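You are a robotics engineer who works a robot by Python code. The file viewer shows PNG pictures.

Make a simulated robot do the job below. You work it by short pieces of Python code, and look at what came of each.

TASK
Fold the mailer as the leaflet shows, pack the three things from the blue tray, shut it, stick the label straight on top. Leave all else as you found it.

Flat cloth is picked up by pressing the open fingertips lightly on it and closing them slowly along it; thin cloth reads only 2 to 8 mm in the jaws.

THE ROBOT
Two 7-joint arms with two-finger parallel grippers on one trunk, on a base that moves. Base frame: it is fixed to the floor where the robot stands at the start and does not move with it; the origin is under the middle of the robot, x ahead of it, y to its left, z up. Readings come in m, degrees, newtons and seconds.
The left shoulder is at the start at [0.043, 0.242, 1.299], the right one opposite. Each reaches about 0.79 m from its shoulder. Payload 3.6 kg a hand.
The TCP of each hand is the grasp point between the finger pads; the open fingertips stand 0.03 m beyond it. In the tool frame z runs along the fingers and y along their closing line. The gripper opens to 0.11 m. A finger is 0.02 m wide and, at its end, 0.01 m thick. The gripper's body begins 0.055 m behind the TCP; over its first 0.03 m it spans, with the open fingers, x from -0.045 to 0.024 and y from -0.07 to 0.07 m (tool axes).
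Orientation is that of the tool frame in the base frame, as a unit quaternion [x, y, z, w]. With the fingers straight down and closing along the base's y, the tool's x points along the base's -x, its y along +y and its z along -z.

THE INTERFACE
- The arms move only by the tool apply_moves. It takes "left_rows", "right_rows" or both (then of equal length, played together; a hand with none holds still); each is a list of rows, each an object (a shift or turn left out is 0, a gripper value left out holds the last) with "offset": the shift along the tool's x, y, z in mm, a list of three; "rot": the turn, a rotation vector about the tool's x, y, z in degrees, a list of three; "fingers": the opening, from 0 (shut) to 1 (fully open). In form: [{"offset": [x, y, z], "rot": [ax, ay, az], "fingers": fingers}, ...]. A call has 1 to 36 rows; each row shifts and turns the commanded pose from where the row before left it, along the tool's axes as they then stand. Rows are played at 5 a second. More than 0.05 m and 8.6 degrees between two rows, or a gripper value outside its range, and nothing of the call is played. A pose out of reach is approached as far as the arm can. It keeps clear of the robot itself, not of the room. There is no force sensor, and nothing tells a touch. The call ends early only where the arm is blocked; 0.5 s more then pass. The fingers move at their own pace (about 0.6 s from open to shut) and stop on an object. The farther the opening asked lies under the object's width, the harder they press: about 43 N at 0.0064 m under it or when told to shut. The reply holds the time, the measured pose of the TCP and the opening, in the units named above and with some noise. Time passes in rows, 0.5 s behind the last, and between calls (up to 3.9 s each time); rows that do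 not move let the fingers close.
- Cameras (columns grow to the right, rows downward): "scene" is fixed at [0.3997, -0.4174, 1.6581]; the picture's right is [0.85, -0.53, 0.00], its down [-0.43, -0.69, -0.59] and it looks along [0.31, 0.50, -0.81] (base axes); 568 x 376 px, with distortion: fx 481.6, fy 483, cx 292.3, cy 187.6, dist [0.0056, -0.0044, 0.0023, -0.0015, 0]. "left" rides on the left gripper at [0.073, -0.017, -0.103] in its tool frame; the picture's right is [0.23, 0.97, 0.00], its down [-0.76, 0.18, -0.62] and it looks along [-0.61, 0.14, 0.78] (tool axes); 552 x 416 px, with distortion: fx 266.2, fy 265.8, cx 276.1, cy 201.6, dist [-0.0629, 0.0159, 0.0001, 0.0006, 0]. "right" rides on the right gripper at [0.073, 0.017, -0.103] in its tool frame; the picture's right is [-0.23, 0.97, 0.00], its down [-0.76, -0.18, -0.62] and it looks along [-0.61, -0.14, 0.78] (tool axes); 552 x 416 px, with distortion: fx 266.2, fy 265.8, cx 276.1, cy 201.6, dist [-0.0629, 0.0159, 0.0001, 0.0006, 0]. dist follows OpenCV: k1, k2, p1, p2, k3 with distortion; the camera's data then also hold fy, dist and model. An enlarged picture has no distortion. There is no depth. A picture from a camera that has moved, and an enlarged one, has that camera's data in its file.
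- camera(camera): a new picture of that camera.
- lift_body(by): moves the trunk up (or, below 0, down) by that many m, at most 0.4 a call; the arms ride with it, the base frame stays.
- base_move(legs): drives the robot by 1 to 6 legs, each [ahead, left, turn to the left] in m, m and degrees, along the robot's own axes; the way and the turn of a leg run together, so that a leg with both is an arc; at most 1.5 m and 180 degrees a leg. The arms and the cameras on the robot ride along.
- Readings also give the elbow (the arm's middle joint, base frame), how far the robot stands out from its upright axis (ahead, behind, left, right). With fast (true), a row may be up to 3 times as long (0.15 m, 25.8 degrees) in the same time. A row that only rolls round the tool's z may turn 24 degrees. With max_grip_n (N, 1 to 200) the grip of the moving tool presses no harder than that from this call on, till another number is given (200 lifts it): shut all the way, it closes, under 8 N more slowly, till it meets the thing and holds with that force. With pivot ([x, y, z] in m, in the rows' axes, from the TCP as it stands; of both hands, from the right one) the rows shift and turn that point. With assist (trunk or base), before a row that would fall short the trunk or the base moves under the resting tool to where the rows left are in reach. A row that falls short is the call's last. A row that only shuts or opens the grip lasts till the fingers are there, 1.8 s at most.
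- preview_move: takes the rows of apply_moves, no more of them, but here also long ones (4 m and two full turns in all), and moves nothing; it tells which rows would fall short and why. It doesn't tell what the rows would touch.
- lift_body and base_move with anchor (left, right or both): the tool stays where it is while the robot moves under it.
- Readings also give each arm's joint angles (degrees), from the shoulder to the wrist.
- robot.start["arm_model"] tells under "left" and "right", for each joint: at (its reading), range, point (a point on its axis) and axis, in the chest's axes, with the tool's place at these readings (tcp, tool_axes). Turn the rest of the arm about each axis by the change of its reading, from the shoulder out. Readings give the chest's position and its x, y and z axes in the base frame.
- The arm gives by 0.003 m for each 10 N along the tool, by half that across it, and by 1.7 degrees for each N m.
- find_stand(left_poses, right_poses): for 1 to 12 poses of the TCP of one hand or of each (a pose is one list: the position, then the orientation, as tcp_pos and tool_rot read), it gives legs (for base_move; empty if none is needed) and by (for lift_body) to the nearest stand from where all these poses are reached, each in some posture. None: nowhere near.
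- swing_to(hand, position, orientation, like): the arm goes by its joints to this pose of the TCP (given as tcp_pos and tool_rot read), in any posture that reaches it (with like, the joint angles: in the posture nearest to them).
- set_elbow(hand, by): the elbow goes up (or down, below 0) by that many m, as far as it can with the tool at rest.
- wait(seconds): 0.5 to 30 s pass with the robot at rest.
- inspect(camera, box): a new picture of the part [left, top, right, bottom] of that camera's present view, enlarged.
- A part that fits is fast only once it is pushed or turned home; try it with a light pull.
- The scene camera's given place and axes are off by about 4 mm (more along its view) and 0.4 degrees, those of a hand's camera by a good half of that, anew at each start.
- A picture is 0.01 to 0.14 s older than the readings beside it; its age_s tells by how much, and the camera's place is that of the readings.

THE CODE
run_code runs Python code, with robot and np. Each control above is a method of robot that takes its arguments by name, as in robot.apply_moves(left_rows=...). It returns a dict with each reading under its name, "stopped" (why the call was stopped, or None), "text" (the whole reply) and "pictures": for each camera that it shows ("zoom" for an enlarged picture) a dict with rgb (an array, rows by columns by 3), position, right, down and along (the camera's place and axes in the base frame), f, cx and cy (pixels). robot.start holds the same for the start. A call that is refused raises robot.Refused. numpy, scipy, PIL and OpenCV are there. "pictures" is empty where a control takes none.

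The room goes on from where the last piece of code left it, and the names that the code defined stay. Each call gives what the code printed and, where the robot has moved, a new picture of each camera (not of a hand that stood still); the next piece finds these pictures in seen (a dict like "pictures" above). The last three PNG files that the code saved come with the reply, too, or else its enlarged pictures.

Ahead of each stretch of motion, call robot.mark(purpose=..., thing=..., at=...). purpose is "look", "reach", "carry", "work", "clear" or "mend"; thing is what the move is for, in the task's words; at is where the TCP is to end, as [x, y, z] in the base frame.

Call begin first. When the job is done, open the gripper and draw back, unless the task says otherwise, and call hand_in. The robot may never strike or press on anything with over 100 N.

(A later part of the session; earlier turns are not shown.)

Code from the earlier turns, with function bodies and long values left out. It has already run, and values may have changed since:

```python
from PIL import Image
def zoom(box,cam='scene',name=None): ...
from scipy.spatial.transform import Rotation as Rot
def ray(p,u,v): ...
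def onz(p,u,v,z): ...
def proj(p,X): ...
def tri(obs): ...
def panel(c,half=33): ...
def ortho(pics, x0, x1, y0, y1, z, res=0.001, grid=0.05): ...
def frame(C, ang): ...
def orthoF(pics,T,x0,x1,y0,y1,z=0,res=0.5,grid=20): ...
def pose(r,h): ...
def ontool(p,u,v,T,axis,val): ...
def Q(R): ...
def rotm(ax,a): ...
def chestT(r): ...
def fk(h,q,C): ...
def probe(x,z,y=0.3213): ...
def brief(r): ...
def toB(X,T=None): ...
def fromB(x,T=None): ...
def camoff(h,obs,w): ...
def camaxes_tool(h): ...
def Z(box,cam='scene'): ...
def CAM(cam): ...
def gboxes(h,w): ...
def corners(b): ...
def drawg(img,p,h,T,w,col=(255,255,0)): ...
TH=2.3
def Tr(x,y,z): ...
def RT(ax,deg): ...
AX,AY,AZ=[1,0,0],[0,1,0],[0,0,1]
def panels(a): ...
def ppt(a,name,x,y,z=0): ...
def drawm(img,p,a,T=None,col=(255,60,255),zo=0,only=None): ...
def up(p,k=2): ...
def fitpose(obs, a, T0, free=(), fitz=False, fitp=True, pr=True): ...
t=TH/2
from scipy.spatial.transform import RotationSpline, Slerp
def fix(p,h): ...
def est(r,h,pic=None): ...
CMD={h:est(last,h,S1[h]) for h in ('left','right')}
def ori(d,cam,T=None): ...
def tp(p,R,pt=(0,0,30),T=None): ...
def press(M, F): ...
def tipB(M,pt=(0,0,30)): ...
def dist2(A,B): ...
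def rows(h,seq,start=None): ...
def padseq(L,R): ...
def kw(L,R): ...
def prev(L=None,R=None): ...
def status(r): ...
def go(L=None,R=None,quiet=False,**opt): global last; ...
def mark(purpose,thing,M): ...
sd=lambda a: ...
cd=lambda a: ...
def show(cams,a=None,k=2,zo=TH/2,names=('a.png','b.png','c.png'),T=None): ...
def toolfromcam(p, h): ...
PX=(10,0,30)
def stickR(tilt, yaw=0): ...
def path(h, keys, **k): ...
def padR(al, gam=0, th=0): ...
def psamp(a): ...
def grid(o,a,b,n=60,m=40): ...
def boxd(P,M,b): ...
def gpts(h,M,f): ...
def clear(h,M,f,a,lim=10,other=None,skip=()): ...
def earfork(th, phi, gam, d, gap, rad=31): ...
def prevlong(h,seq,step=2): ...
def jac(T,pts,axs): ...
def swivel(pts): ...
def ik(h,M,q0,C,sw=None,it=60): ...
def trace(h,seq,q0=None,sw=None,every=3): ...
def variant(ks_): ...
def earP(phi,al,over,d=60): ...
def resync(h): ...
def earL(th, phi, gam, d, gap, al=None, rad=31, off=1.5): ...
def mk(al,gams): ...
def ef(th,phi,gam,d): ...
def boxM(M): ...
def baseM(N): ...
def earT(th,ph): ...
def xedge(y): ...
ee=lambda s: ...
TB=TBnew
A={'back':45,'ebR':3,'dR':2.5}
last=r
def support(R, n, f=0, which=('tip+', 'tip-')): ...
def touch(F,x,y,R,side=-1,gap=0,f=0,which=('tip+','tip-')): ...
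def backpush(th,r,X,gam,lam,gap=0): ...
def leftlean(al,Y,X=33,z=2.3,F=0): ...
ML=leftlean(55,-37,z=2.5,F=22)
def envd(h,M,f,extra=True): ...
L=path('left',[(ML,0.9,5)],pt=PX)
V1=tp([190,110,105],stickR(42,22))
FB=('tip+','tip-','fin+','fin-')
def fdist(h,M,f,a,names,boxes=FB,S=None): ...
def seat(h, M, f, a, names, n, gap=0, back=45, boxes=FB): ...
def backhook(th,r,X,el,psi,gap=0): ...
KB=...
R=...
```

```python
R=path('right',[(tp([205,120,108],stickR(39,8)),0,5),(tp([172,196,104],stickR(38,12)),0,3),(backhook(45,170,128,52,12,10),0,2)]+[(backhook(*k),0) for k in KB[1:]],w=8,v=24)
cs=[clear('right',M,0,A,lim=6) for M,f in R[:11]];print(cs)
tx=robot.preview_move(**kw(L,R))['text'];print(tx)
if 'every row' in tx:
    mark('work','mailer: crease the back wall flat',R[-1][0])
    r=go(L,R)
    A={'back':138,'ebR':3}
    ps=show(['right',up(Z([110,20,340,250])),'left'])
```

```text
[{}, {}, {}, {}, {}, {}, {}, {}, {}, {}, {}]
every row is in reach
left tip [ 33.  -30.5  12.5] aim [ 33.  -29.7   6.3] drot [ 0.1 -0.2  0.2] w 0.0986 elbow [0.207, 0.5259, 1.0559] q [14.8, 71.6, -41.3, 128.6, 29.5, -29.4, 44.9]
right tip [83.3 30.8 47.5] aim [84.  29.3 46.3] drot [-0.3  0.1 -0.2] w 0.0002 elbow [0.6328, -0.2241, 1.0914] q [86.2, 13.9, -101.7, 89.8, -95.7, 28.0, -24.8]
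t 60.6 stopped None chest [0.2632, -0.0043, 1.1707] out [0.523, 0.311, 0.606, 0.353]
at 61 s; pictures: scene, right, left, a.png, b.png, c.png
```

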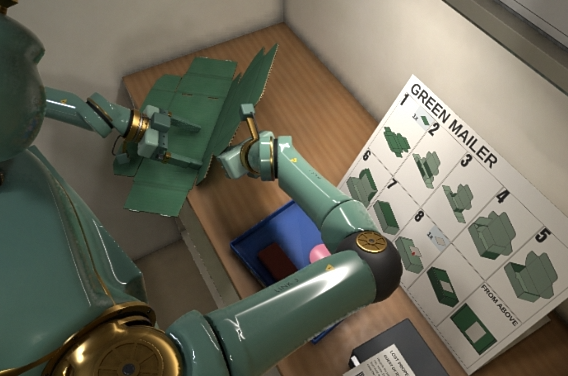

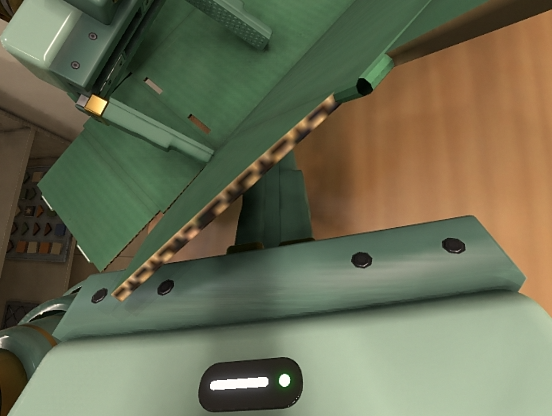

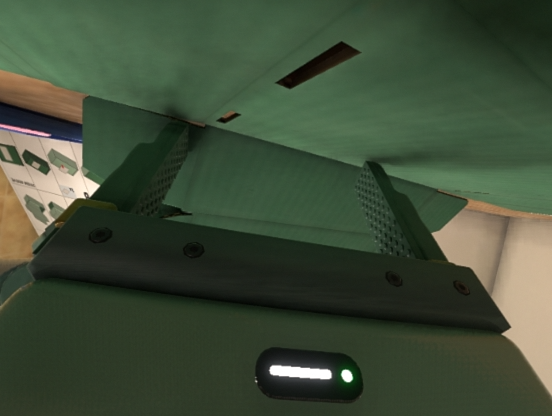

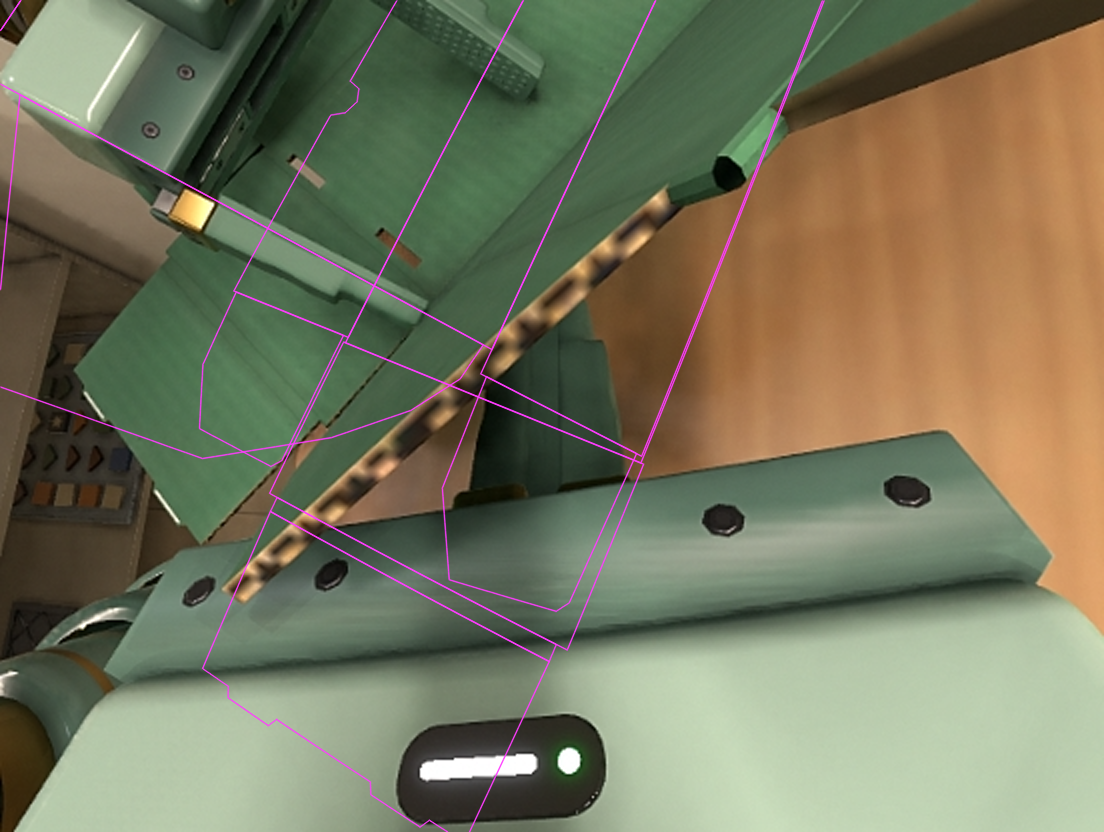

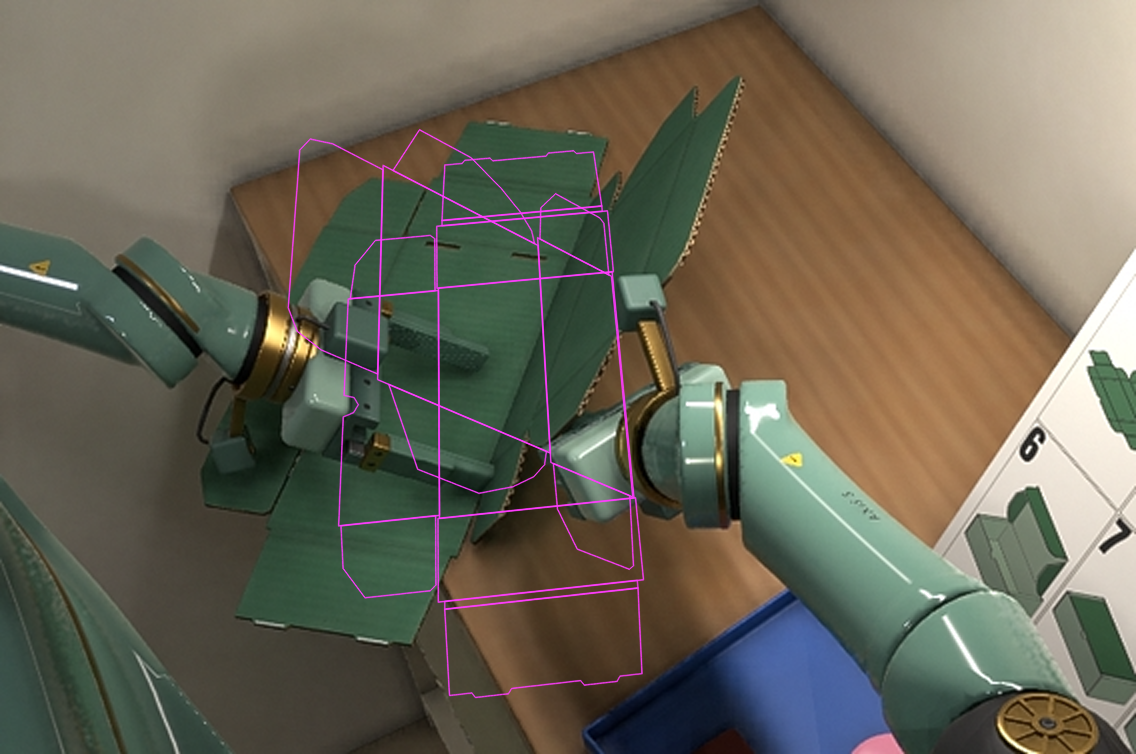

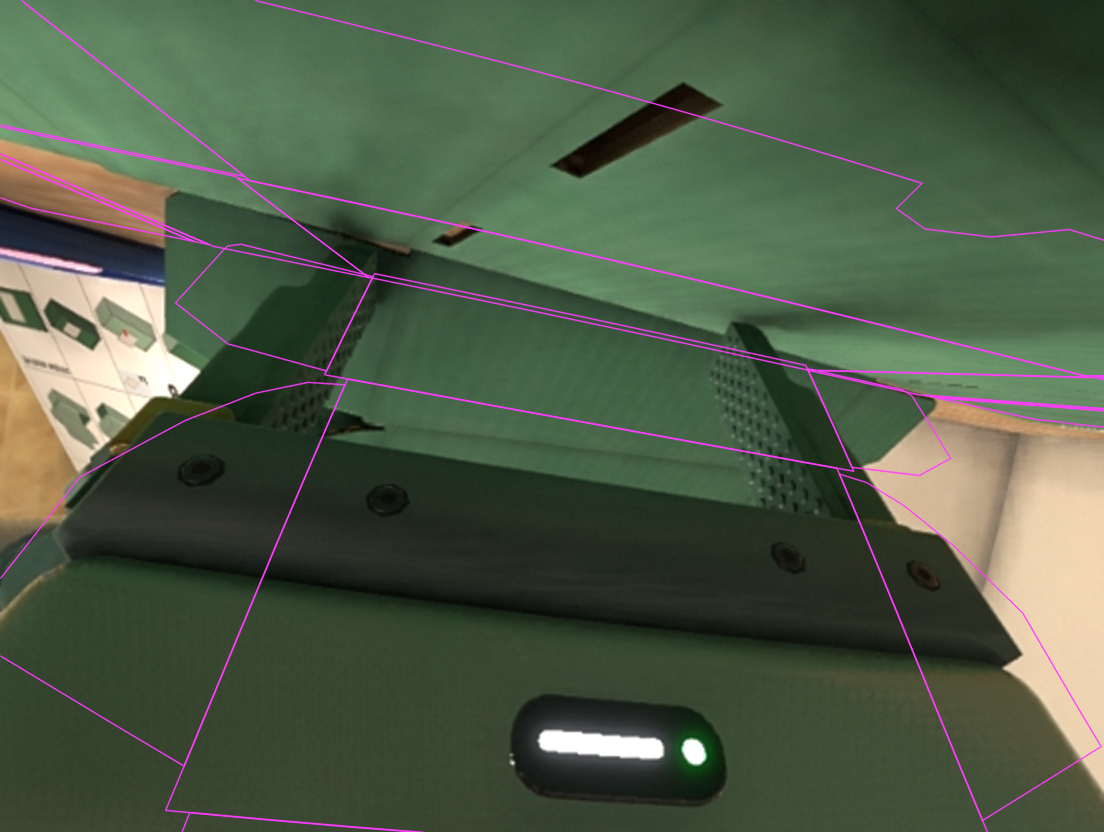

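```python
pr_,sc,pl=ps
Image.fromarray(sc['rgb']).save('a.png')
obs=[(sc,474,122,'iL',-64,-58.5,t),(sc,607,139,'iL',-64,58.5,t),(sc,238,616,'iR',64,-58.5,t),(sc,413,643,'iR',64,58.5,t),(sc,426,242,'base',-103.5,-46.5,t),(sc,546,255,'base',-103.5,46.5,t),(sc,205,505,'efR',60,-47,t),
(sc,695,89,'dL',-57,97,t),(sc,619,173,'ebL',-60,47,t),(sc,474,541,'ebR',60,6,t),(pl,721,104,'base',99,-46.5,t),(pl,552,165,'base',103.5,-20,t),(pl,434,241,'base',103.5,20,t),(pr_,665,190,'ebR',0,64,t)]
Tn,aa=fitpose(obs[:9],{'back':60},TB,free=['back'])
Tn,aa=fitpose(obs,{'back':60},Tn,free=['back','ebR'])
```

```text
d [-35.89  65.45 -18.27   0.  ] C [0.6073 0.379  0.8303] ang -42.47 {'back': np.float64(54.9)} res [-4.1 -1.   2.1 -0.6 -2.3  0.3 -0.3  1.5  1.5 -0.3  0.7  1.8  0.6  0.5
  1.6 -2.1  0.3 -1.4]
d [ 5.2   2.65  1.69 -0.  ] C [0.6125 0.3816 0.8303] ang -40.77 {'back': np.float64(52.0), 'ebR': np.float64(0.4)} res [ -7.9  -4.   -1.2  -5.8   8.   -1.4  10.9  -3.1   1.8  -3.2   1.6  -3.
   8.1  -0.2   7.9  -4.1   1.5  -5.8   1.5  -4.6   0.7   2.4   2.9   2.1
  11.3  -2.5 -46.5  27.5]
at 61 s; pictures: a.png
```

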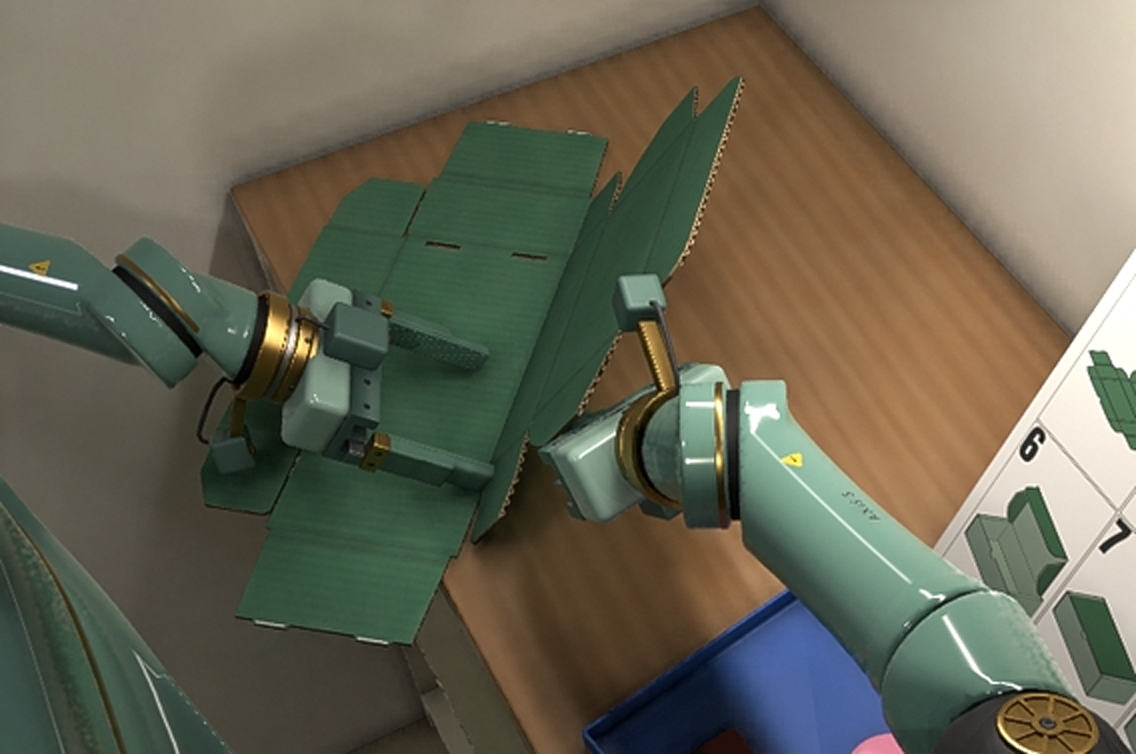

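```python
Tn,aa=fitpose(obs[:9]+obs[10:13],{'back':55},Tn,free=['back'])
TB=Tn;A={'back':55,'ebR':3}
resync('left');resync('right')
print(tipB(CMD['left'],(10,55,30)),tipB(CMD['left'],(10,-55,30)),tipB(CMD['right']))
print(clear('right',CMD['right'],0,A,lim=8))
ML=leftlean(55,-37,X=0,z=2.3,F=24)
L=path('left',[(tp(tipB(CMD['left'],PX)+[-8,-15,10],CMD['left'][:3,:3],PX),0.9,1),(leftlean(55,-35,X=2,z=12),0.9,4),(ML,0.9,2)],pt=PX)
KB=[(62,58,96,37,50,0),(80,56,90,35,46,0),(102,56,86,34,42,0),(120,56,84,35,40,0),(138,56,84,38,38,0)]
for k in KB:
    M=backhook(*k);a={'back':k[0],'ebR':3}
    print(k,tipB(M).round(),(M[:3,3]-0.19*M[:3,2]).round(2),clear('right',M,0,a,lim=8,other=('left',ML,0.9)))
R=path('right',[(backhook(*k),0) for k in KB],w=8,v=10)
print(envd('left',ML,0.9));trace('left',L,every=3);trace('right',R,every=3);prev(L,None);prev(None,R)
```

```text
d [-5.31 -3.65 -1.65  0.  ] C [0.6072 0.3779 0.8303] ang -42.43 {'back': np.float64(55.1)} res [-3.9 -0.4  2.3 -0.1 -1.9  1.1  0.2  2.3  1.7  0.3  1.   2.4  0.9  1.3
  1.4 -2.   0.4 -1.   0.1 -1.1 -0.2 -1.   5.7 -5. ]
[14.0357 28.9452  3.9221] [118.404   63.6876   4.3944] [ 92.9344 125.0528  47.4184]
{'rail|dR': -2.7, 'body|dR': 1.6, 'cam|tuck': -1.0}
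(62, 58, 96, 37, 50, 0) [ 96. 104.  45.] [0.64 0.06 1.01] {'tip+|back': 6.3, 'tip+|lid': 6.3, 'tip+|dR': 7.5, 'tip-|back': 0.0, 'tip-|lid': 3.8, 'tip-|ebR': 2.4, 'tip-|dR': 3.2, 'fin-|dR': 4.3, 'rail|dR': -0.6, 'body|dR': 5.7, 'cam|tuck': -1.6}
(80, 56, 90, 35, 46, 0) [90. 85. 54.] [0.62 0.07 1.01] {'tip+|back': 5.5, 'tip+|lid': 5.8, 'tip-|back': 0.1, 'tip-|lid': 0.8, 'tip-|ebR': 6.8, 'tip-|dR': 2.5, 'fin-|dR': 7.9}
(102, 56, 86, 34, 42, 0) [86. 62. 58.] [0.59 0.09 1.01] {'tip+|back': 7.4, 'tip+|lid': 7.4, 'tip-|back': 0.1, 'tip-|lid': 0.1, 'tip-|dR': 5.7}
(120, 56, 84, 35, 40, 0) [84. 43. 54.] [0.57 0.11 1.01] {'tip+|back': 6.8, 'tip-|back': 0.1, 'tip-|lid': 1.2, 'tip-|ebR': 7.2, 'tip-|dR': 7.7}
(138, 56, 84, 38, 38, 0) [84. 29. 46.] [0.56 0.12 1.01] {'tip+|back': 5.3, 'tip-|back': 0.1, 'tip-|lid': 4.2, 'tip-|ebR': 7.2}
{'leaflet': 389, 'tray': 311, 'lwall': 22, 'items': 342}
0 [ 14.  76. -40. 129.  30. -26.  45.] sw 95 elb [0.2  0.53 1.08]  
3 [ 36.  87. -62. 112. 148. -19. -77.] sw 111 elb [0.2  0.55 1.13]  
6 [ 35.  84. -60. 105. 155. -29. -83.] sw 110 elb [0.21 0.55 1.12]  
0 [  86.   13. -102.   91.  -98.   27.  -22.] sw -92 elb [ 0.63 -0.22  1.09]  
3 [  86.   12. -103.   92. -108.   25.   -9.] sw -92 elb [ 0.63 -0.21  1.09]  
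6 [  83.   10. -100.   94. -127.   28.    8.] sw -87 elb [ 0.63 -0.2   1.07]  
9 [  79.    7.  -96.   95. -141.   35.   17.] sw -81 elb [ 0.62 -0.19  1.05]  
12 [  77.    3.  -96.   94. -148.   41.   21.] sw -79 elb [ 0.61 -0.17  1.05]  
13 [  77.    1.  -96.   93. -150.   44.   22.] sw -78 elb [ 0.61 -0.16  1.05]  
left_rows 7 max step 29.5 4.6
every row is in reach
right_rows 14 max step 9.2 1.8
every row is in reach
at 61 s; pictures: scene
```

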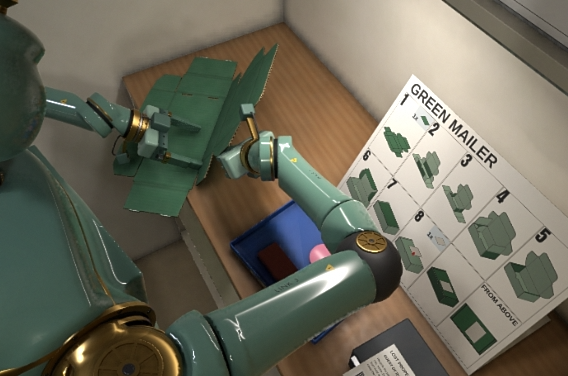

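```python
def stickL(tilt,yaw=0):
    # left tool leaning to -Y by tilt (camera beneath), turned by yaw about Z
    Rz=rotm(AZ,np.radians(yaw));return ori(Rz@np.array([0,sd(tilt),-cd(tilt)]),Rz@np.array([0,-1,0]))
def hold(R,X,Y,F,z=2.3,f=0): return press(tp([X,Y,z],R,support(R,np.array([0,0,-1.]),f)),[0,0,-F])
RH=stickL(52,22)
ML=hold(RH,15,-34,24)
L=path('left',[(tp(tipB(CMD['left'],PX)+[-10,-20,10],CMD['left'][:3,:3],PX),0,1),(hold(RH,17,-30,0,12),0,3),(ML,0,2)],pt=PX)
KB=[(62,58,96,37,58,0),(80,56,90,35,49,0),(102,56,86,34,42,0),(120,56,84,35,40,0),(138,56,84,38,38,0)]
for k in KB:
    M=backhook(*k);a={'back':k[0],'ebR':3}
    print(k,{x:y for x,y in clear('right',M,0,a,lim=8,other=('left',ML,0)).items() if not x.startswith(('tip','fin')) or 'hand' in x},clear('left',ML,0,a,lim=15,skip=('base','front')))
print(envd('left',ML,0));trace('left',L,every=2)
tx=robot.preview_move(**kw(L,None))['text'];print(tx)
if 'every row' in tx:
    mark('mend','mailer: hold the base down again',ML)
    r=go(L,None)
    ps=show(['left',up(Z([110,20,340,250]))])
```

```text
(62, 58, 96, 37, 58, 0) {'rail|dR': 2.6, 'cam|tuck': -7.2} {'tip+|table': -2.7, 'fin+|table': 14.0, 'tip-|table': -2.7, 'fin-|table': 14.0, 'cam|table': 1.5}
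(80, 56, 90, 35, 49, 0) {} {'tip+|table': -2.7, 'fin+|table': 14.0, 'tip-|table': -2.7, 'fin-|table': 14.0, 'cam|table': 1.5}
(102, 56, 86, 34, 42, 0) {} {'tip+|table': -2.7, 'fin+|table': 14.0, 'tip-|table': -2.7, 'fin-|table': 14.0, 'cam|table': 1.5}
(120, 56, 84, 35, 40, 0) {} {'tip+|table': -2.7, 'fin+|table': 14.0, 'tip-|table': -2.7, 'fin-|table': 14.0, 'cam|table': 1.5}
(138, 56, 84, 38, 38, 0) {} {'tip+|table': -2.7, 'fin+|table': 14.0, 'tip-|table': -2.7, 'fin-|table': 14.0, 'dark|lid': 7.5, 'dark|tuck': 8.5, 'wrist|tuck': 14.8, 'cam|table': 1.5}
{'leaflet': 392, 'tray': 320, 'lwall': 109, 'items': 350}
0 [ 13.  77. -39. 129.  29. -24.  46.] sw 97 elb [0.2  0.54 1.08]  
2 [  6.  87. -35. 126.  24. -15.  51.] sw 109 elb [0.19 0.55 1.13]  
4 [  5.  88. -35. 124.  23. -13.  53.] sw 111 elb [0.19 0.55 1.14]  
5 [  5.  86. -36. 122.  23. -12.  51.] sw 110 elb [0.19 0.54 1.13]  
every row is in reach
left tip [ 11.2 -25.1  11.1] aim [ 12.  -26.7   5.2] drot [ 0.3  0.8 -0.4] w 0.0 elbow [0.1951, 0.5429, 1.1322] q [5.1, 86.3, -35.1, 122.3, 23.4, -12.1, 50.0]
right tip [ 94.2 125.5  47.7] aim [ 92.9 125.1  47.4] drot [ 0.1  0.1 -0. ] w 0.0002 elbow [0.6329, -0.2253, 1.09] q [86.2, 13.8, -101.7, 89.7, -95.7, 28.0, -24.9]
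t 62.2 stopped None chest [0.2612, -0.0052, 1.1716] out [0.523, 0.311, 0.618, 0.353]
at 62 s; pictures: scene, left, a.png, b.png
```

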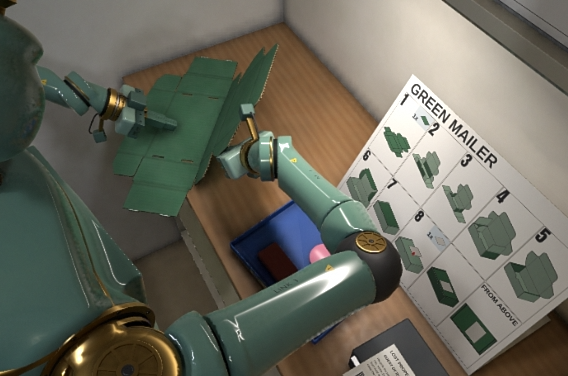

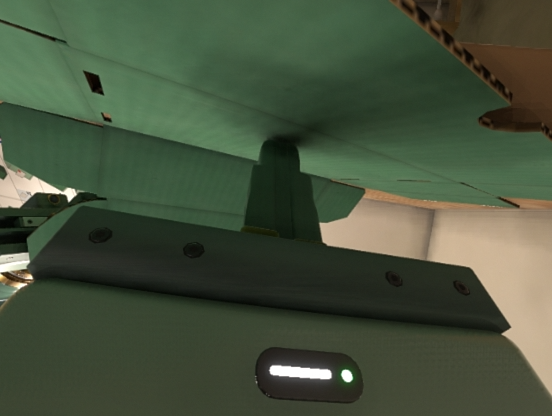

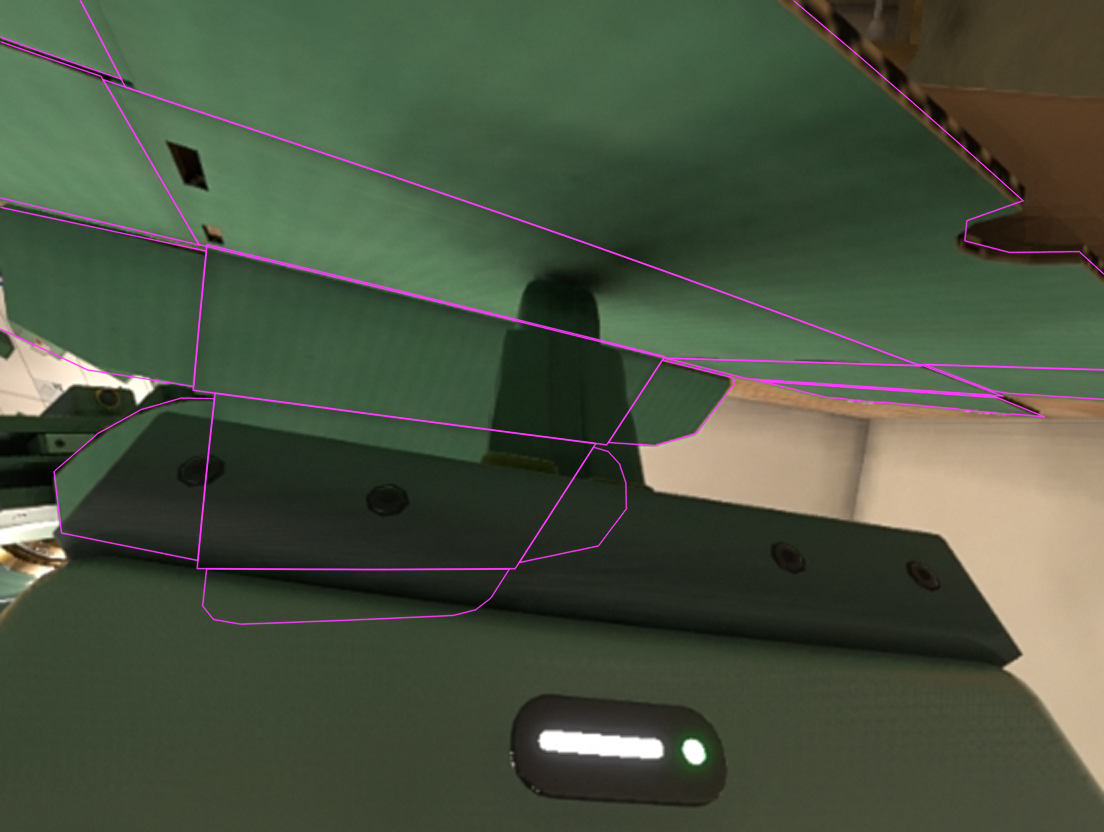

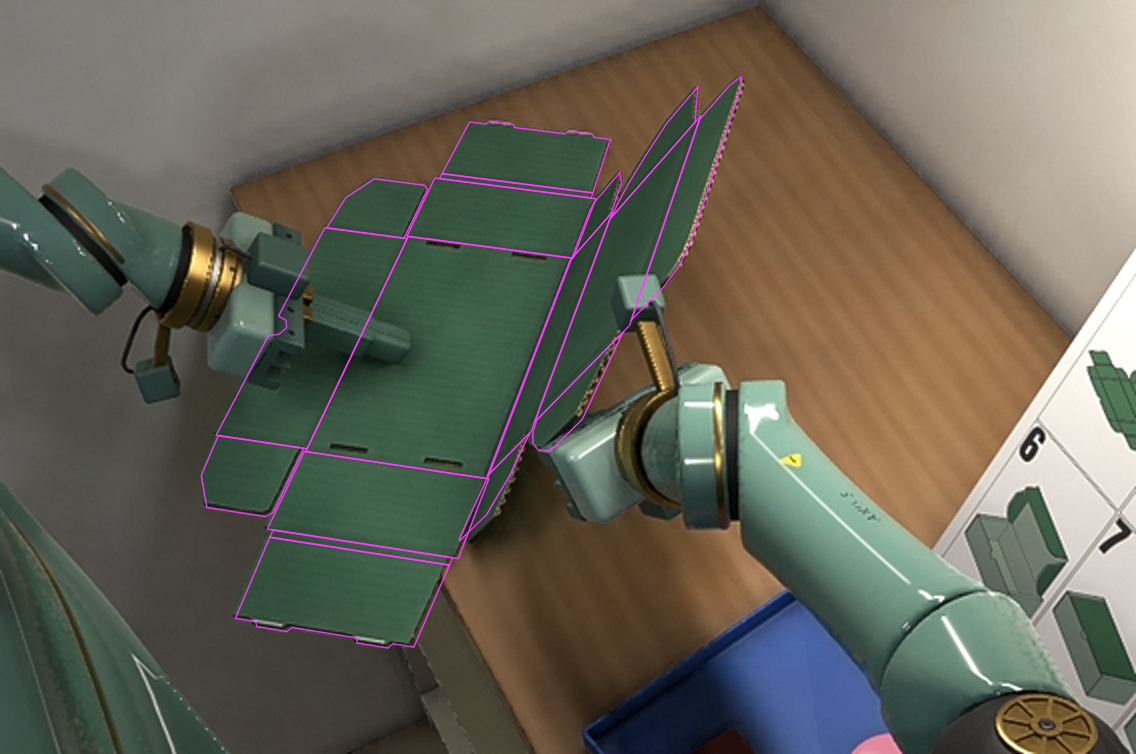

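```python
KB=[(62,58,97,32,50,0),(80,56,90,32,46,0),(102,56,86,33,42,0),(120,56,84,35,40,0),(135,56,84,38,38,0)]
for k in KB[:2]:
    M=backhook(*k);a={'back':k[0],'ebR':1}
    print(k,{x:y for x,y in clear('right',M,0,a,lim=8,other=('left',ML,0)).items() if not x.startswith(('tip','fin')) or 'hand' in x},envd('right',M,0))
R=path('right',[(backhook(*k),0) for k in KB],w=8,v=11)
tx=robot.preview_move(**kw(None,R))['text'];print(tx)
if 'every row' in tx:
    mark('work','mailer: crease the back wall flat',R[-1][0])
    r=go(None,R)
    A={'back':135,'ebR':1}
    ps=show(['right',up(Z([90,20,320,250]))])
```

```text
(62, 58, 97, 32, 50, 0) {'rail|dR': 6.0, 'cam|tuck': 3.8} {'leaflet': 119, 'tray': 69, 'lwall': 387, 'items': 74}
(80, 56, 90, 32, 46, 0) {} {'leaflet': 143, 'tray': 79, 'lwall': 371, 'items': 92}
every row is in reach
left tip [ 11.7 -24.6  10.1] aim [ 12.  -26.7   5.2] drot [ 0.5  0.8 -0.4] w 0.0 elbow [0.193, 0.5444, 1.1264] q [4.8, 86.2, -34.8, 122.3, 23.0, -12.0, 50.3]
right tip [84.9 32.8 47.3] aim [84.  30.7 47. ] drot [ 0.5  0.3 -0.2] w 0.0002 elbow [0.6069, -0.1601, 1.0416] q [76.5, 1.8, -95.0, 93.6, -150.4, 45.2, 20.6]
t 64.6 stopped None chest [0.2616, -0.005, 1.1713] out [0.461, 0.311, 0.618, 0.3]
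at 65 s; pictures: scene, right, a.png, b.png
```

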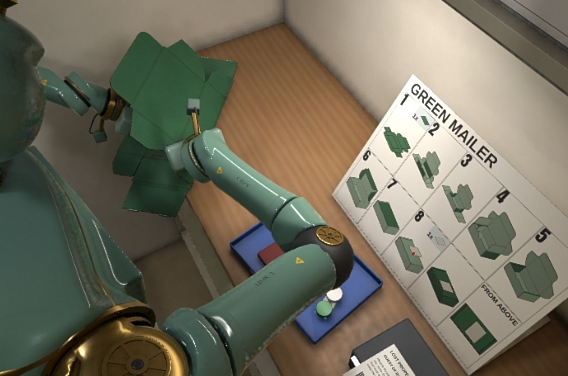

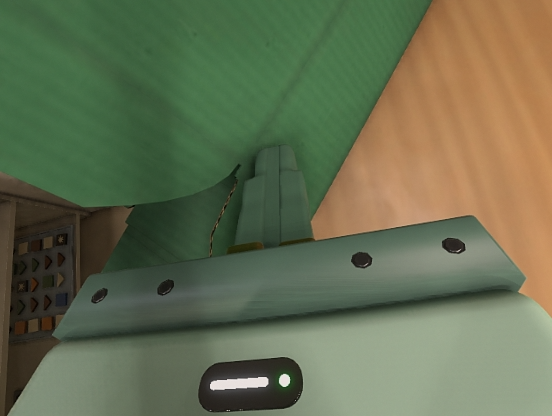

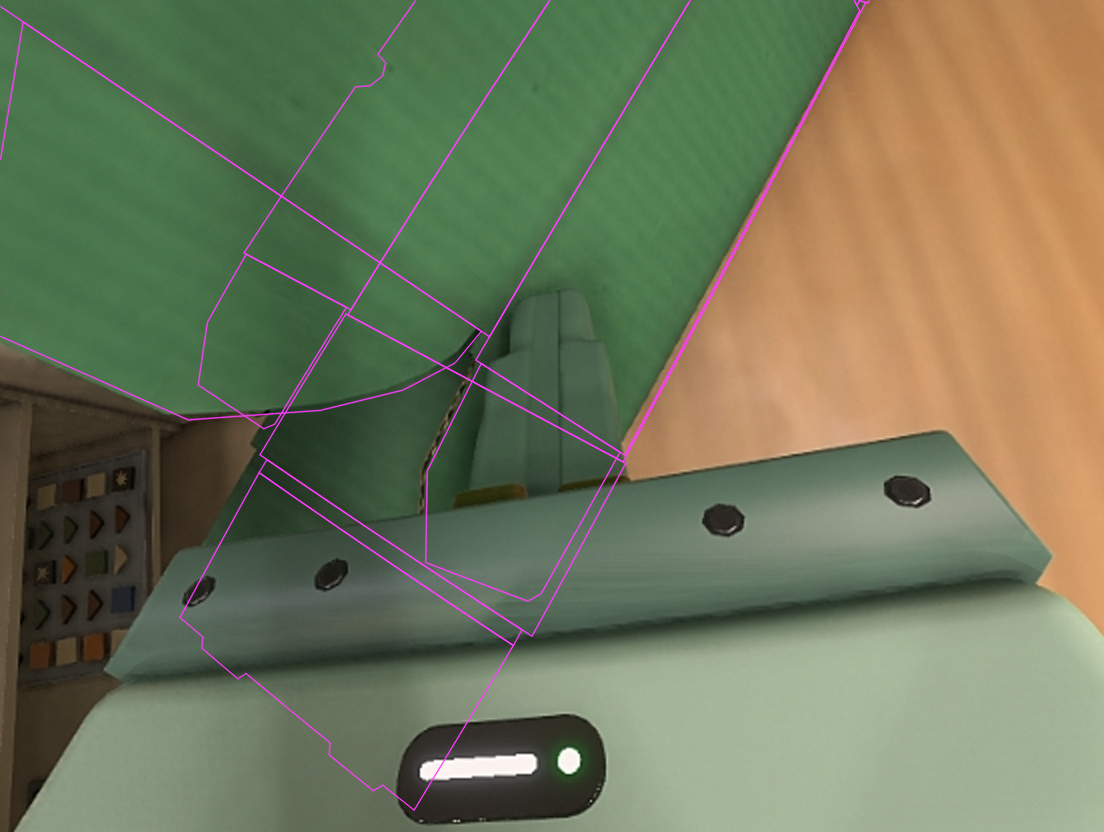

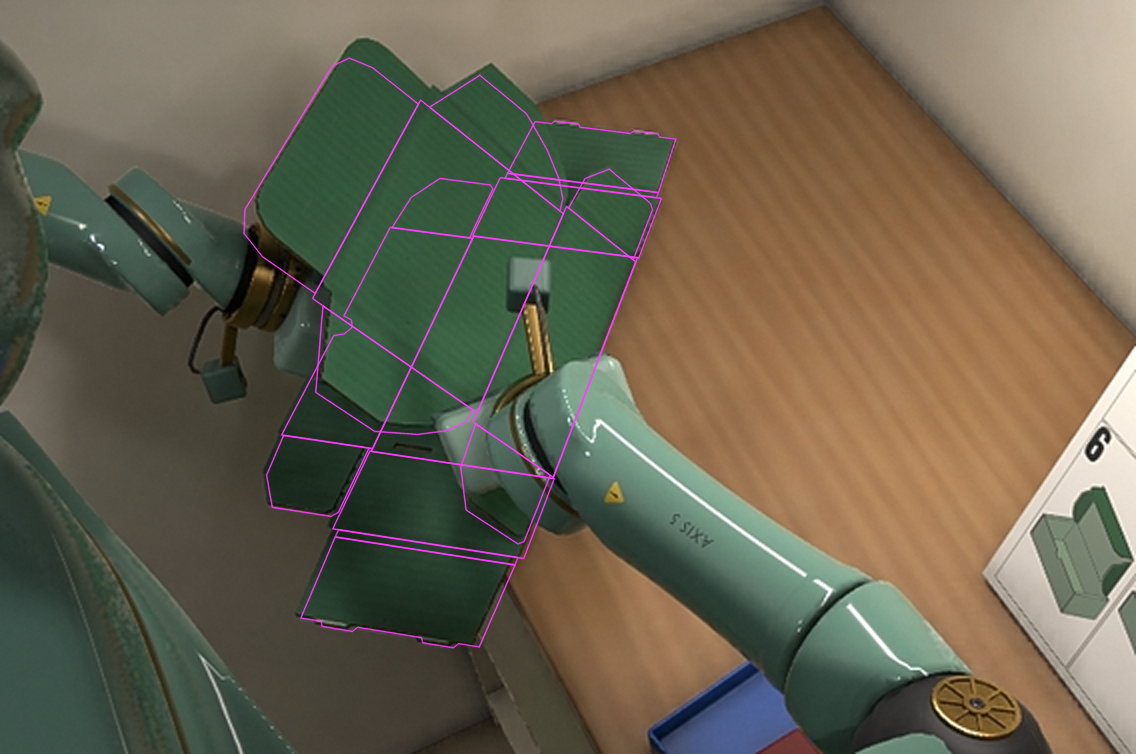

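```python
def backpress(th,el,psi,roll=1.0,r=56,X=84,gap=0):
    a={'back':th,'ebR':1};F=panels(a)['back'][0]
    d=rotm(AZ,np.radians(psi))@np.array([-cd(el),0,-sd(el)])
    cam=roll*(-F[:3,2])+(1-roll)*np.array([0,0,1.])
    M=tp((F@np.array([X,r,0,1]))[:3],ori(d,cam))
    return seat('right',M,0,a,['back','lid'],F[:3,2],gap,back=70)
for k in [(146,42,38,0.9),(160,46,36,1),(175,48,36,1)]:
    M=backpress(*k);a={'back':k[0],'ebR':1};print(k,tipB(M).round(),clear('right',M,0,a,lim=6))
R=path('right',[(backpress(146,42,38,0.9),0,4)])
R3=R+path('right',[(backpress(160,46,36),0,3),(backpress(175,48,36),0,3)],start=R[-1][0])
trace('right',R3,every=3);print(robot.preview_move(**kw(None,R3))['text'])
```

```text
(146, 42, 38, 0.9) [84. 21. 38.] {'tip+|back': 0.9, 'tip-|back': 0.1, 'tip-|lid': 0.1, 'tip-|dR': 4.3}
(160, 46, 36, 1) [84. 14. 27.] {'tip+|back': 0.0, 'tip-|back': 0.7, 'tip-|lid': 1.4, 'tip-|dR': 4.8}
(175, 48, 36, 1) [84.  9. 13.] {'tip+|base': 4.2, 'tip+|back': 0.1, 'tip-|base': 4.7, 'tip-|back': 0.1, 'tip-|lid': 4.1}
0 [  74.    1.  -92.   93. -150.   48.   26.] sw -73 elb [ 0.6  -0.16  1.03]  
3 [  66.   -2.  -83.   90. -153.   59.   46.] sw -61 elb [ 0.58 -0.15  1.  ]  
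6 [  70.   -5.  -89.   88. -152.   60.   38.] sw -68 elb [ 0.58 -0.13  1.02]  
9 [  76.   -7.  -96.   85. -147.   55.   22.] sw -76 elb [ 0.59 -0.12  1.04]  
every row is in reach
at 65 s; pictures: scene
```

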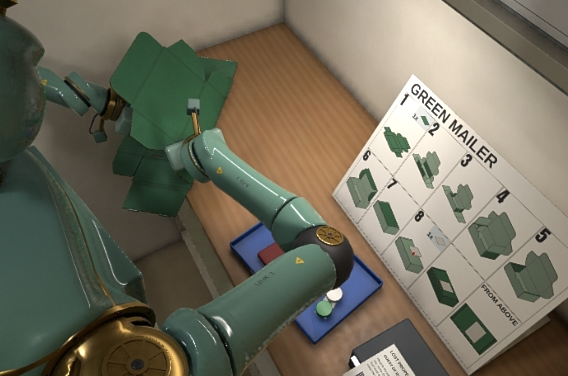

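```python
EL=est(last,'left')
MLfree=hold(RH,15,-34,0,z=4.0)
L=[(CMD['left'],0)]*4+path('left',[(MLfree,0,3)])
r=go(L,R)
A={'back':142,'ebR':1}
ps=show(['right',up(Z([90,20,320,250])),'left'])
```

```text
Traceback (most recent call last):
  File "code80", line 5, in <module>
    r=go(L,R)
  File "code25", line 79, in go
    r=robot.apply_moves(**kw(l,rr),**opt);last=r
Refused: row 1 steps farther than a row can; nothing moved
at 65 s; pictures: scene
```

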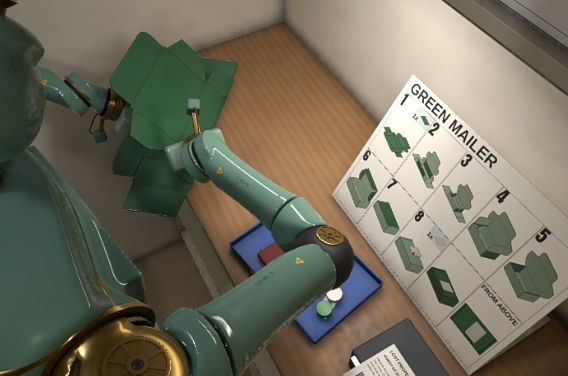

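```python
print(dist2(CMD['right'],backpress(146,42,38,0.9)))
R=path('right',[(backpress(146,42,38,0.75),0)],w=7.5,pt=(0,0,30))
print(len(R),[round(fdist('right',M,0,{'back':135+11*(i+1)/len(R)},['back','lid']),1) for i,(M,f) in enumerate(R)])
L=[(CMD['left'],0)]*len(R)+path('left',[(MLfree,0,3)])
r=go(L,R)
A={'back':142,'ebR':1}
ps=show(['right',up(Z([90,20,320,250])),'left'])
```

```text
(np.float64(12.419367208667616), np.float64(43.433166475345296))
5 [np.float64(-1.3), np.float64(-0.3), np.float64(-0.7), np.float64(-0.9), np.float64(0.1)]
left tip [ 13.1 -26.9  10.6] aim [ 12.7 -28.3  11.9] drot [-0.2  0.4 -0.2] w 0.0 elbow [0.1928, 0.5431, 1.1361] q [3.7, 87.4, -34.2, 123.0, 21.7, -12.3, 52.6]
right tip [84.8 20.7 39.4] aim [84.  21.1 37.7] drot [ 0.1  0.1 -0. ] w 0.0002 elbow [0.5813, -0.1489, 1.0067] q [67.7, -1.5, -85.5, 91.0, -152.5, 57.5, 40.2]
t 66.6 stopped None chest [0.2635, -0.0062, 1.1708] out [0.473, 0.311, 0.619, 0.297]
at 67 s; pictures: scene, right, left, a.png, b.png, c.png
```

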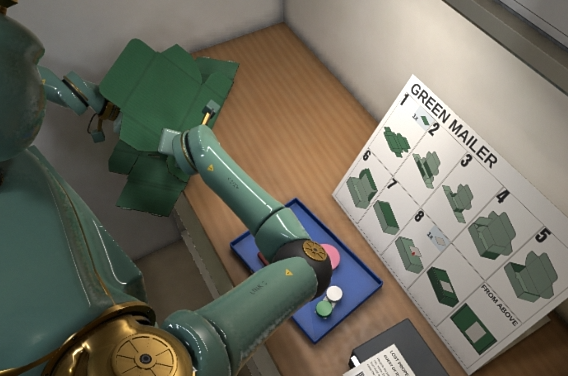

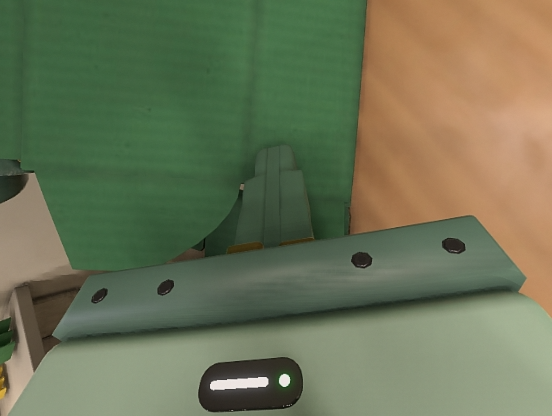

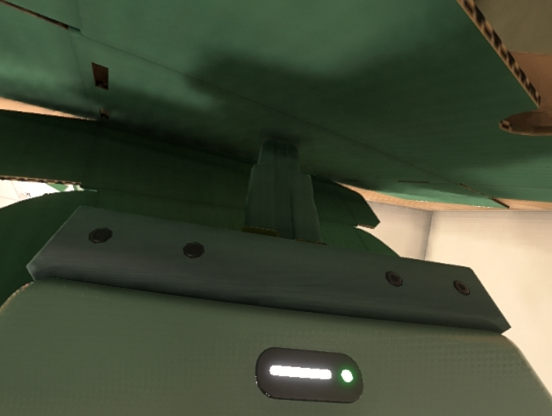

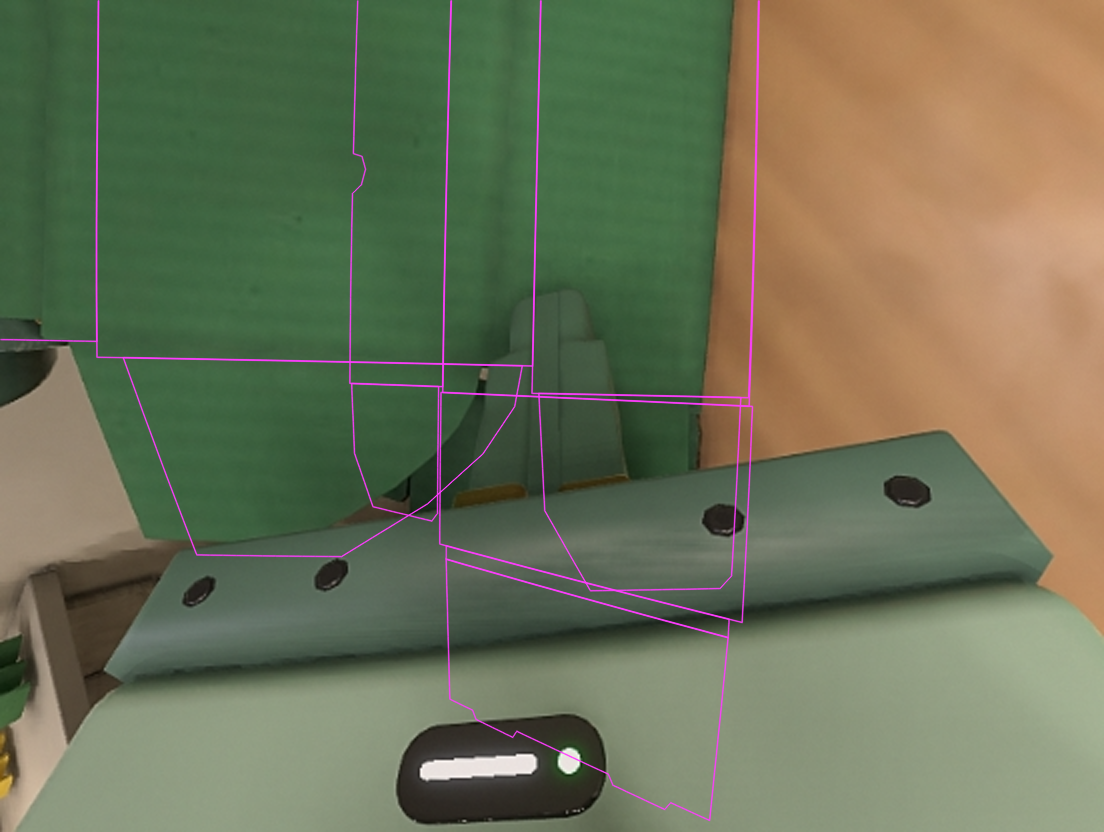

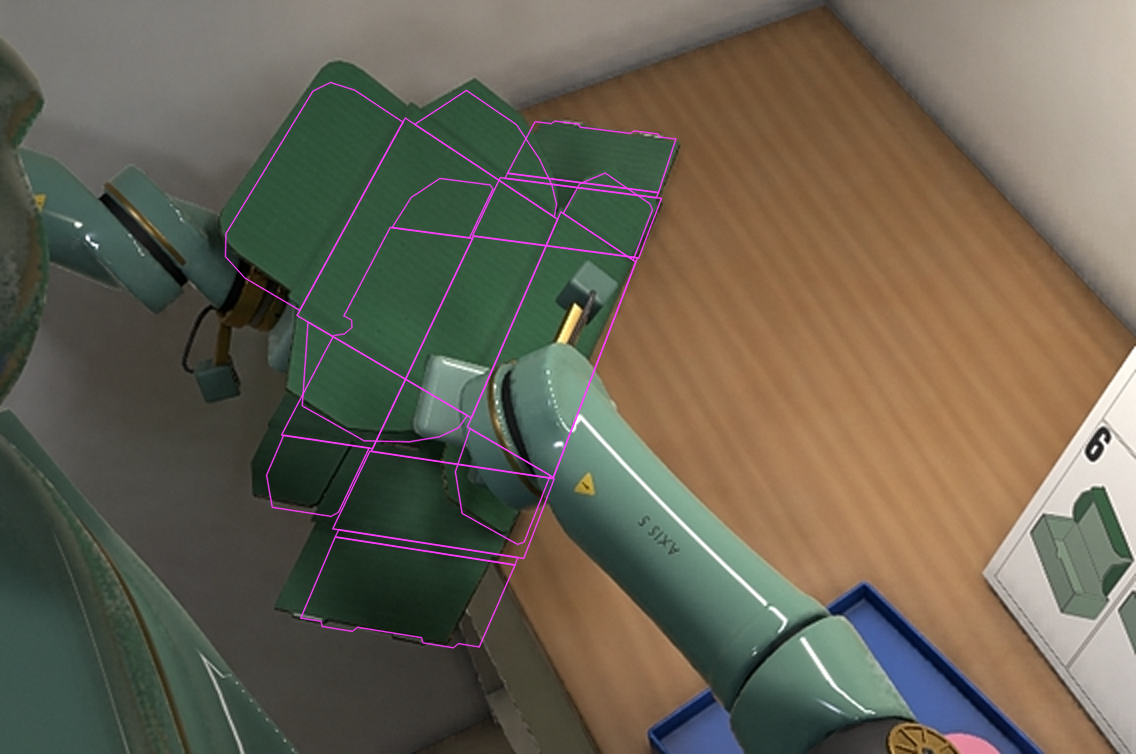

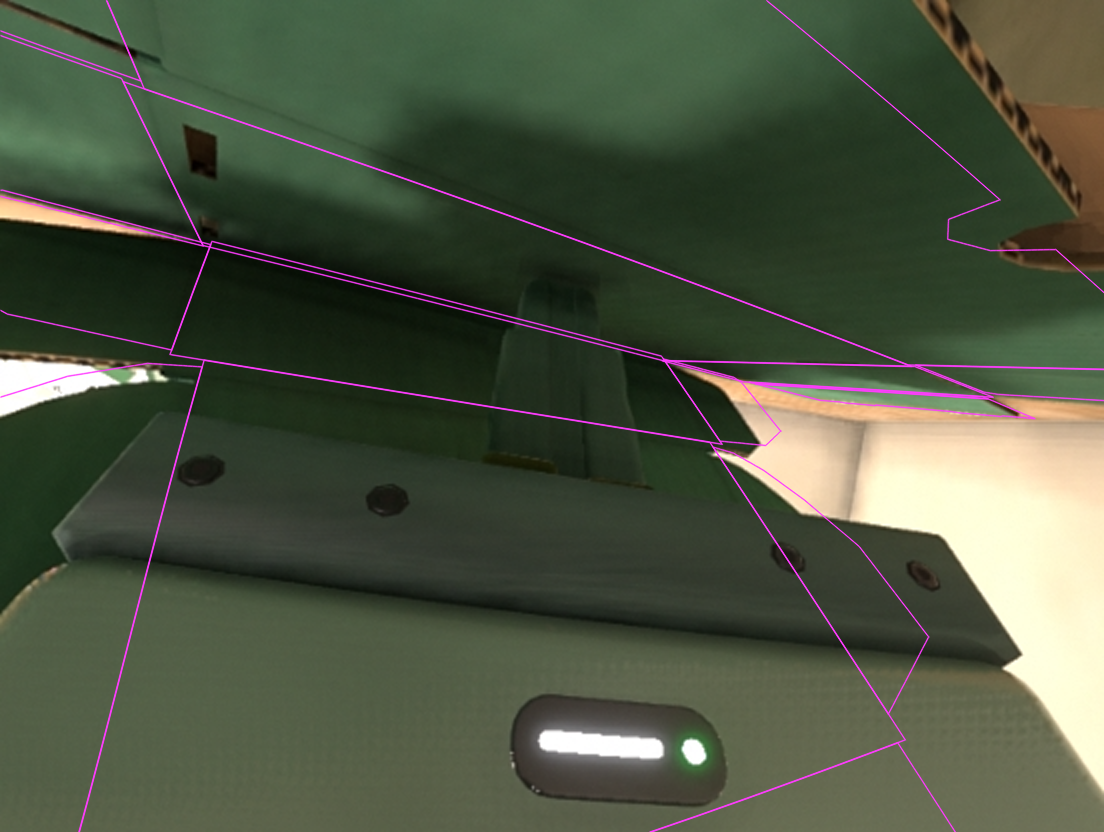

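```python
pr_,sc,pl=ps
obs=[(sc,535,122,'iL',-64,-58.5,t),(sc,679,145,'iL',-64,58.5,t),(sc,276,607,'iR',64,-58.5,t),(sc,252,492,'efR',60,-47,t),(sc,474,80,'dL',-57,97,-t),(sc,409,103,'lid',-97,124.5,-t),(pr_,42,340,'lid',97,124.5,-t),(pr_,146,538,'dR',57,97,-t),(pr_,486,366,'lid',97,0,-t)]
Tn,aa=fitpose(obs,{'back':135},TB,free=['back','lid','dR'])
TB=Tn;A={'back':aa['back'],'ebR':1}
E=toolfromcam(pr_,'right');print(clear('right',E,0,A,lim=4))
F0=panels(A)['back'][0];XR=np.linalg.inv(F0)@boxM(CMD['right']);print((XR@Tr(0,0,30))[:3,3])
```

```text
d [-6.45  6.58 -2.74 -0.  ] C [0.6008 0.3845 0.8303] ang -45.17 {'back': np.float64(140.3), 'lid': np.float64(-2.6), 'dR': np.float64(-0.2)} res [ 3.  -2.3 -1.2 -3.2 -2.9  0.6 -0.5  2.7 -1.1 -1.4  0.1 -0.5  0.7 -0.1
  0.8  1.6  2.8 -0.2]
{'tip+|back': 2.9, 'tip-|back': 0.9}
[82.9587 46.1987 -9.1694]
at 67 s; pictures: none, as the robot has not moved
```

```python
R0_=CMD['right'][:3,:3].copy()
def backarc(th,Rm,r=46.2,X=83,gap=0):
    a={'back':th,'ebR':1};F=panels(a)['back'][0]
    return seat('right',tp((F@np.array([X,r,0,1]))[:3],Rm),0,a,['back','lid'],F[:3,2],gap,back=70)
Rend=backpress(177,46,40,0.9)[:3,:3]
sl=Slerp([0,1],Rot.from_matrix([R0_,Rend]))
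ths=[141,142,145,150,157,164,170,175,178]
R=[(backarc(th,sl((th-141)/37).as_matrix(),gap=-1.0),0) for th in ths]
RLc=CMD['left'][:3,:3]
L=path('left',[(tp([20,-60,15],RLc),0,1),(tp([40,-140,15],RLc),0,3),(tp([52,-162,-5],RLc),0,1),(tp([56,-165,-28],RLc),0,1)])
L,R=padseq(L,R)
for (Ml,_),(Mr,_),th in zip(L,R,ths):
    a={'back':th-2,'ebR':1};print(th,tipB(Mr).round(),{k:v for k,v in clear('right',Mr,0,a,lim=5).items() if not k.startswith('tip')},{k:v for k,v in clear('left',Ml,0,a,lim=8).items() if 'table' not in k},envd('left',Ml,0)['lwall'])
trace('left',L,every=2);prev(L,R)
```

```text
141 [83. 31. 34.] {} {'tip+|base': 5.0, 'tip+|front': 4.8, 'tip-|base': 4.8, 'tip-|front': 4.8} 84
142 [83. 31. 34.] {} {'tip+|front': 4.8, 'tip-|front': 4.9} 68
145 [83. 29. 32.] {} {'tip+|front': 4.8, 'tip-|front': 4.8} 54
150 [83. 26. 29.] {} {} 44
157 [83. 24. 24.] {} {} 38
164 [83. 21. 20.] {} {} 38
170 [83. 20. 16.] {} {} 38
175 [83. 19. 12.] {} {} 38
178 [83. 18.  9.] {} {} 38
0 [ 34.  96. -71. 123. -48.  -6. 121.] sw 123 elb [0.18 0.54 1.18]  
2 [  43.  103.  -85.  122. -120.  -13.  193.] sw 133 elb [0.15 0.53 1.2 ]  [7]
4 [  39.  105.  -92.  118. -120.  -25.  195.] sw 145 elb [0.15 0.53 1.21]  [7]
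6 [  41.  102.  -96.  115. -116.  -27.  191.] sw 147 elb [0.15 0.54 1.2 ]  [7]
8 [  41.  102.  -96.  115. -116.  -27.  191.] sw 147 elb [0.15 0.54 1.2 ]  [7]
left_rows 9 max step 42.1 0.0
right_rows 9 max step 5.2 6.0
every row is in reach
at 67 s; pictures: scene
```

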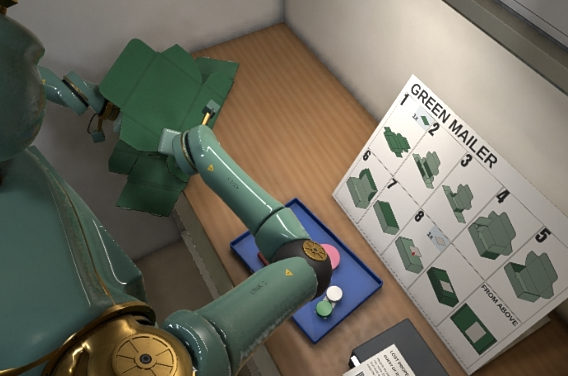

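```python
mark('work','mailer: crease the back wall flat',R[6][0])
r=go(L[:7],R[:7])
A={'back':168,'ebR':1}
ps=show(['right',up(Z([60,20,320,250])),'left'])
```

```text
left tip [  53.1 -167.   -27.8] aim [  56. -165.  -28.] drot [-0.2  0.5 -0.3] w 0.0 elbow [0.0278, 0.4047, 1.0036] q [-41.3, 38.0, 35.7, 114.0, 111.3, -55.0, -49.4]
right tip [83.5 22.  32.8] aim [83.  19.6 15.6] drot [-0.8  1.8 -0.2] w 0.0002 elbow [0.5931, -0.133, 1.0354] q [73.7, -4.3, -93.2, 88.2, -150.4, 52.9, 24.9]
t 71.0 stopped None chest [0.2624, -0.0084, 1.1732] out [0.451, 0.311, 0.577, 0.301]
at 74 s; pictures: scene, right, left, a.png, b.png, c.png
```

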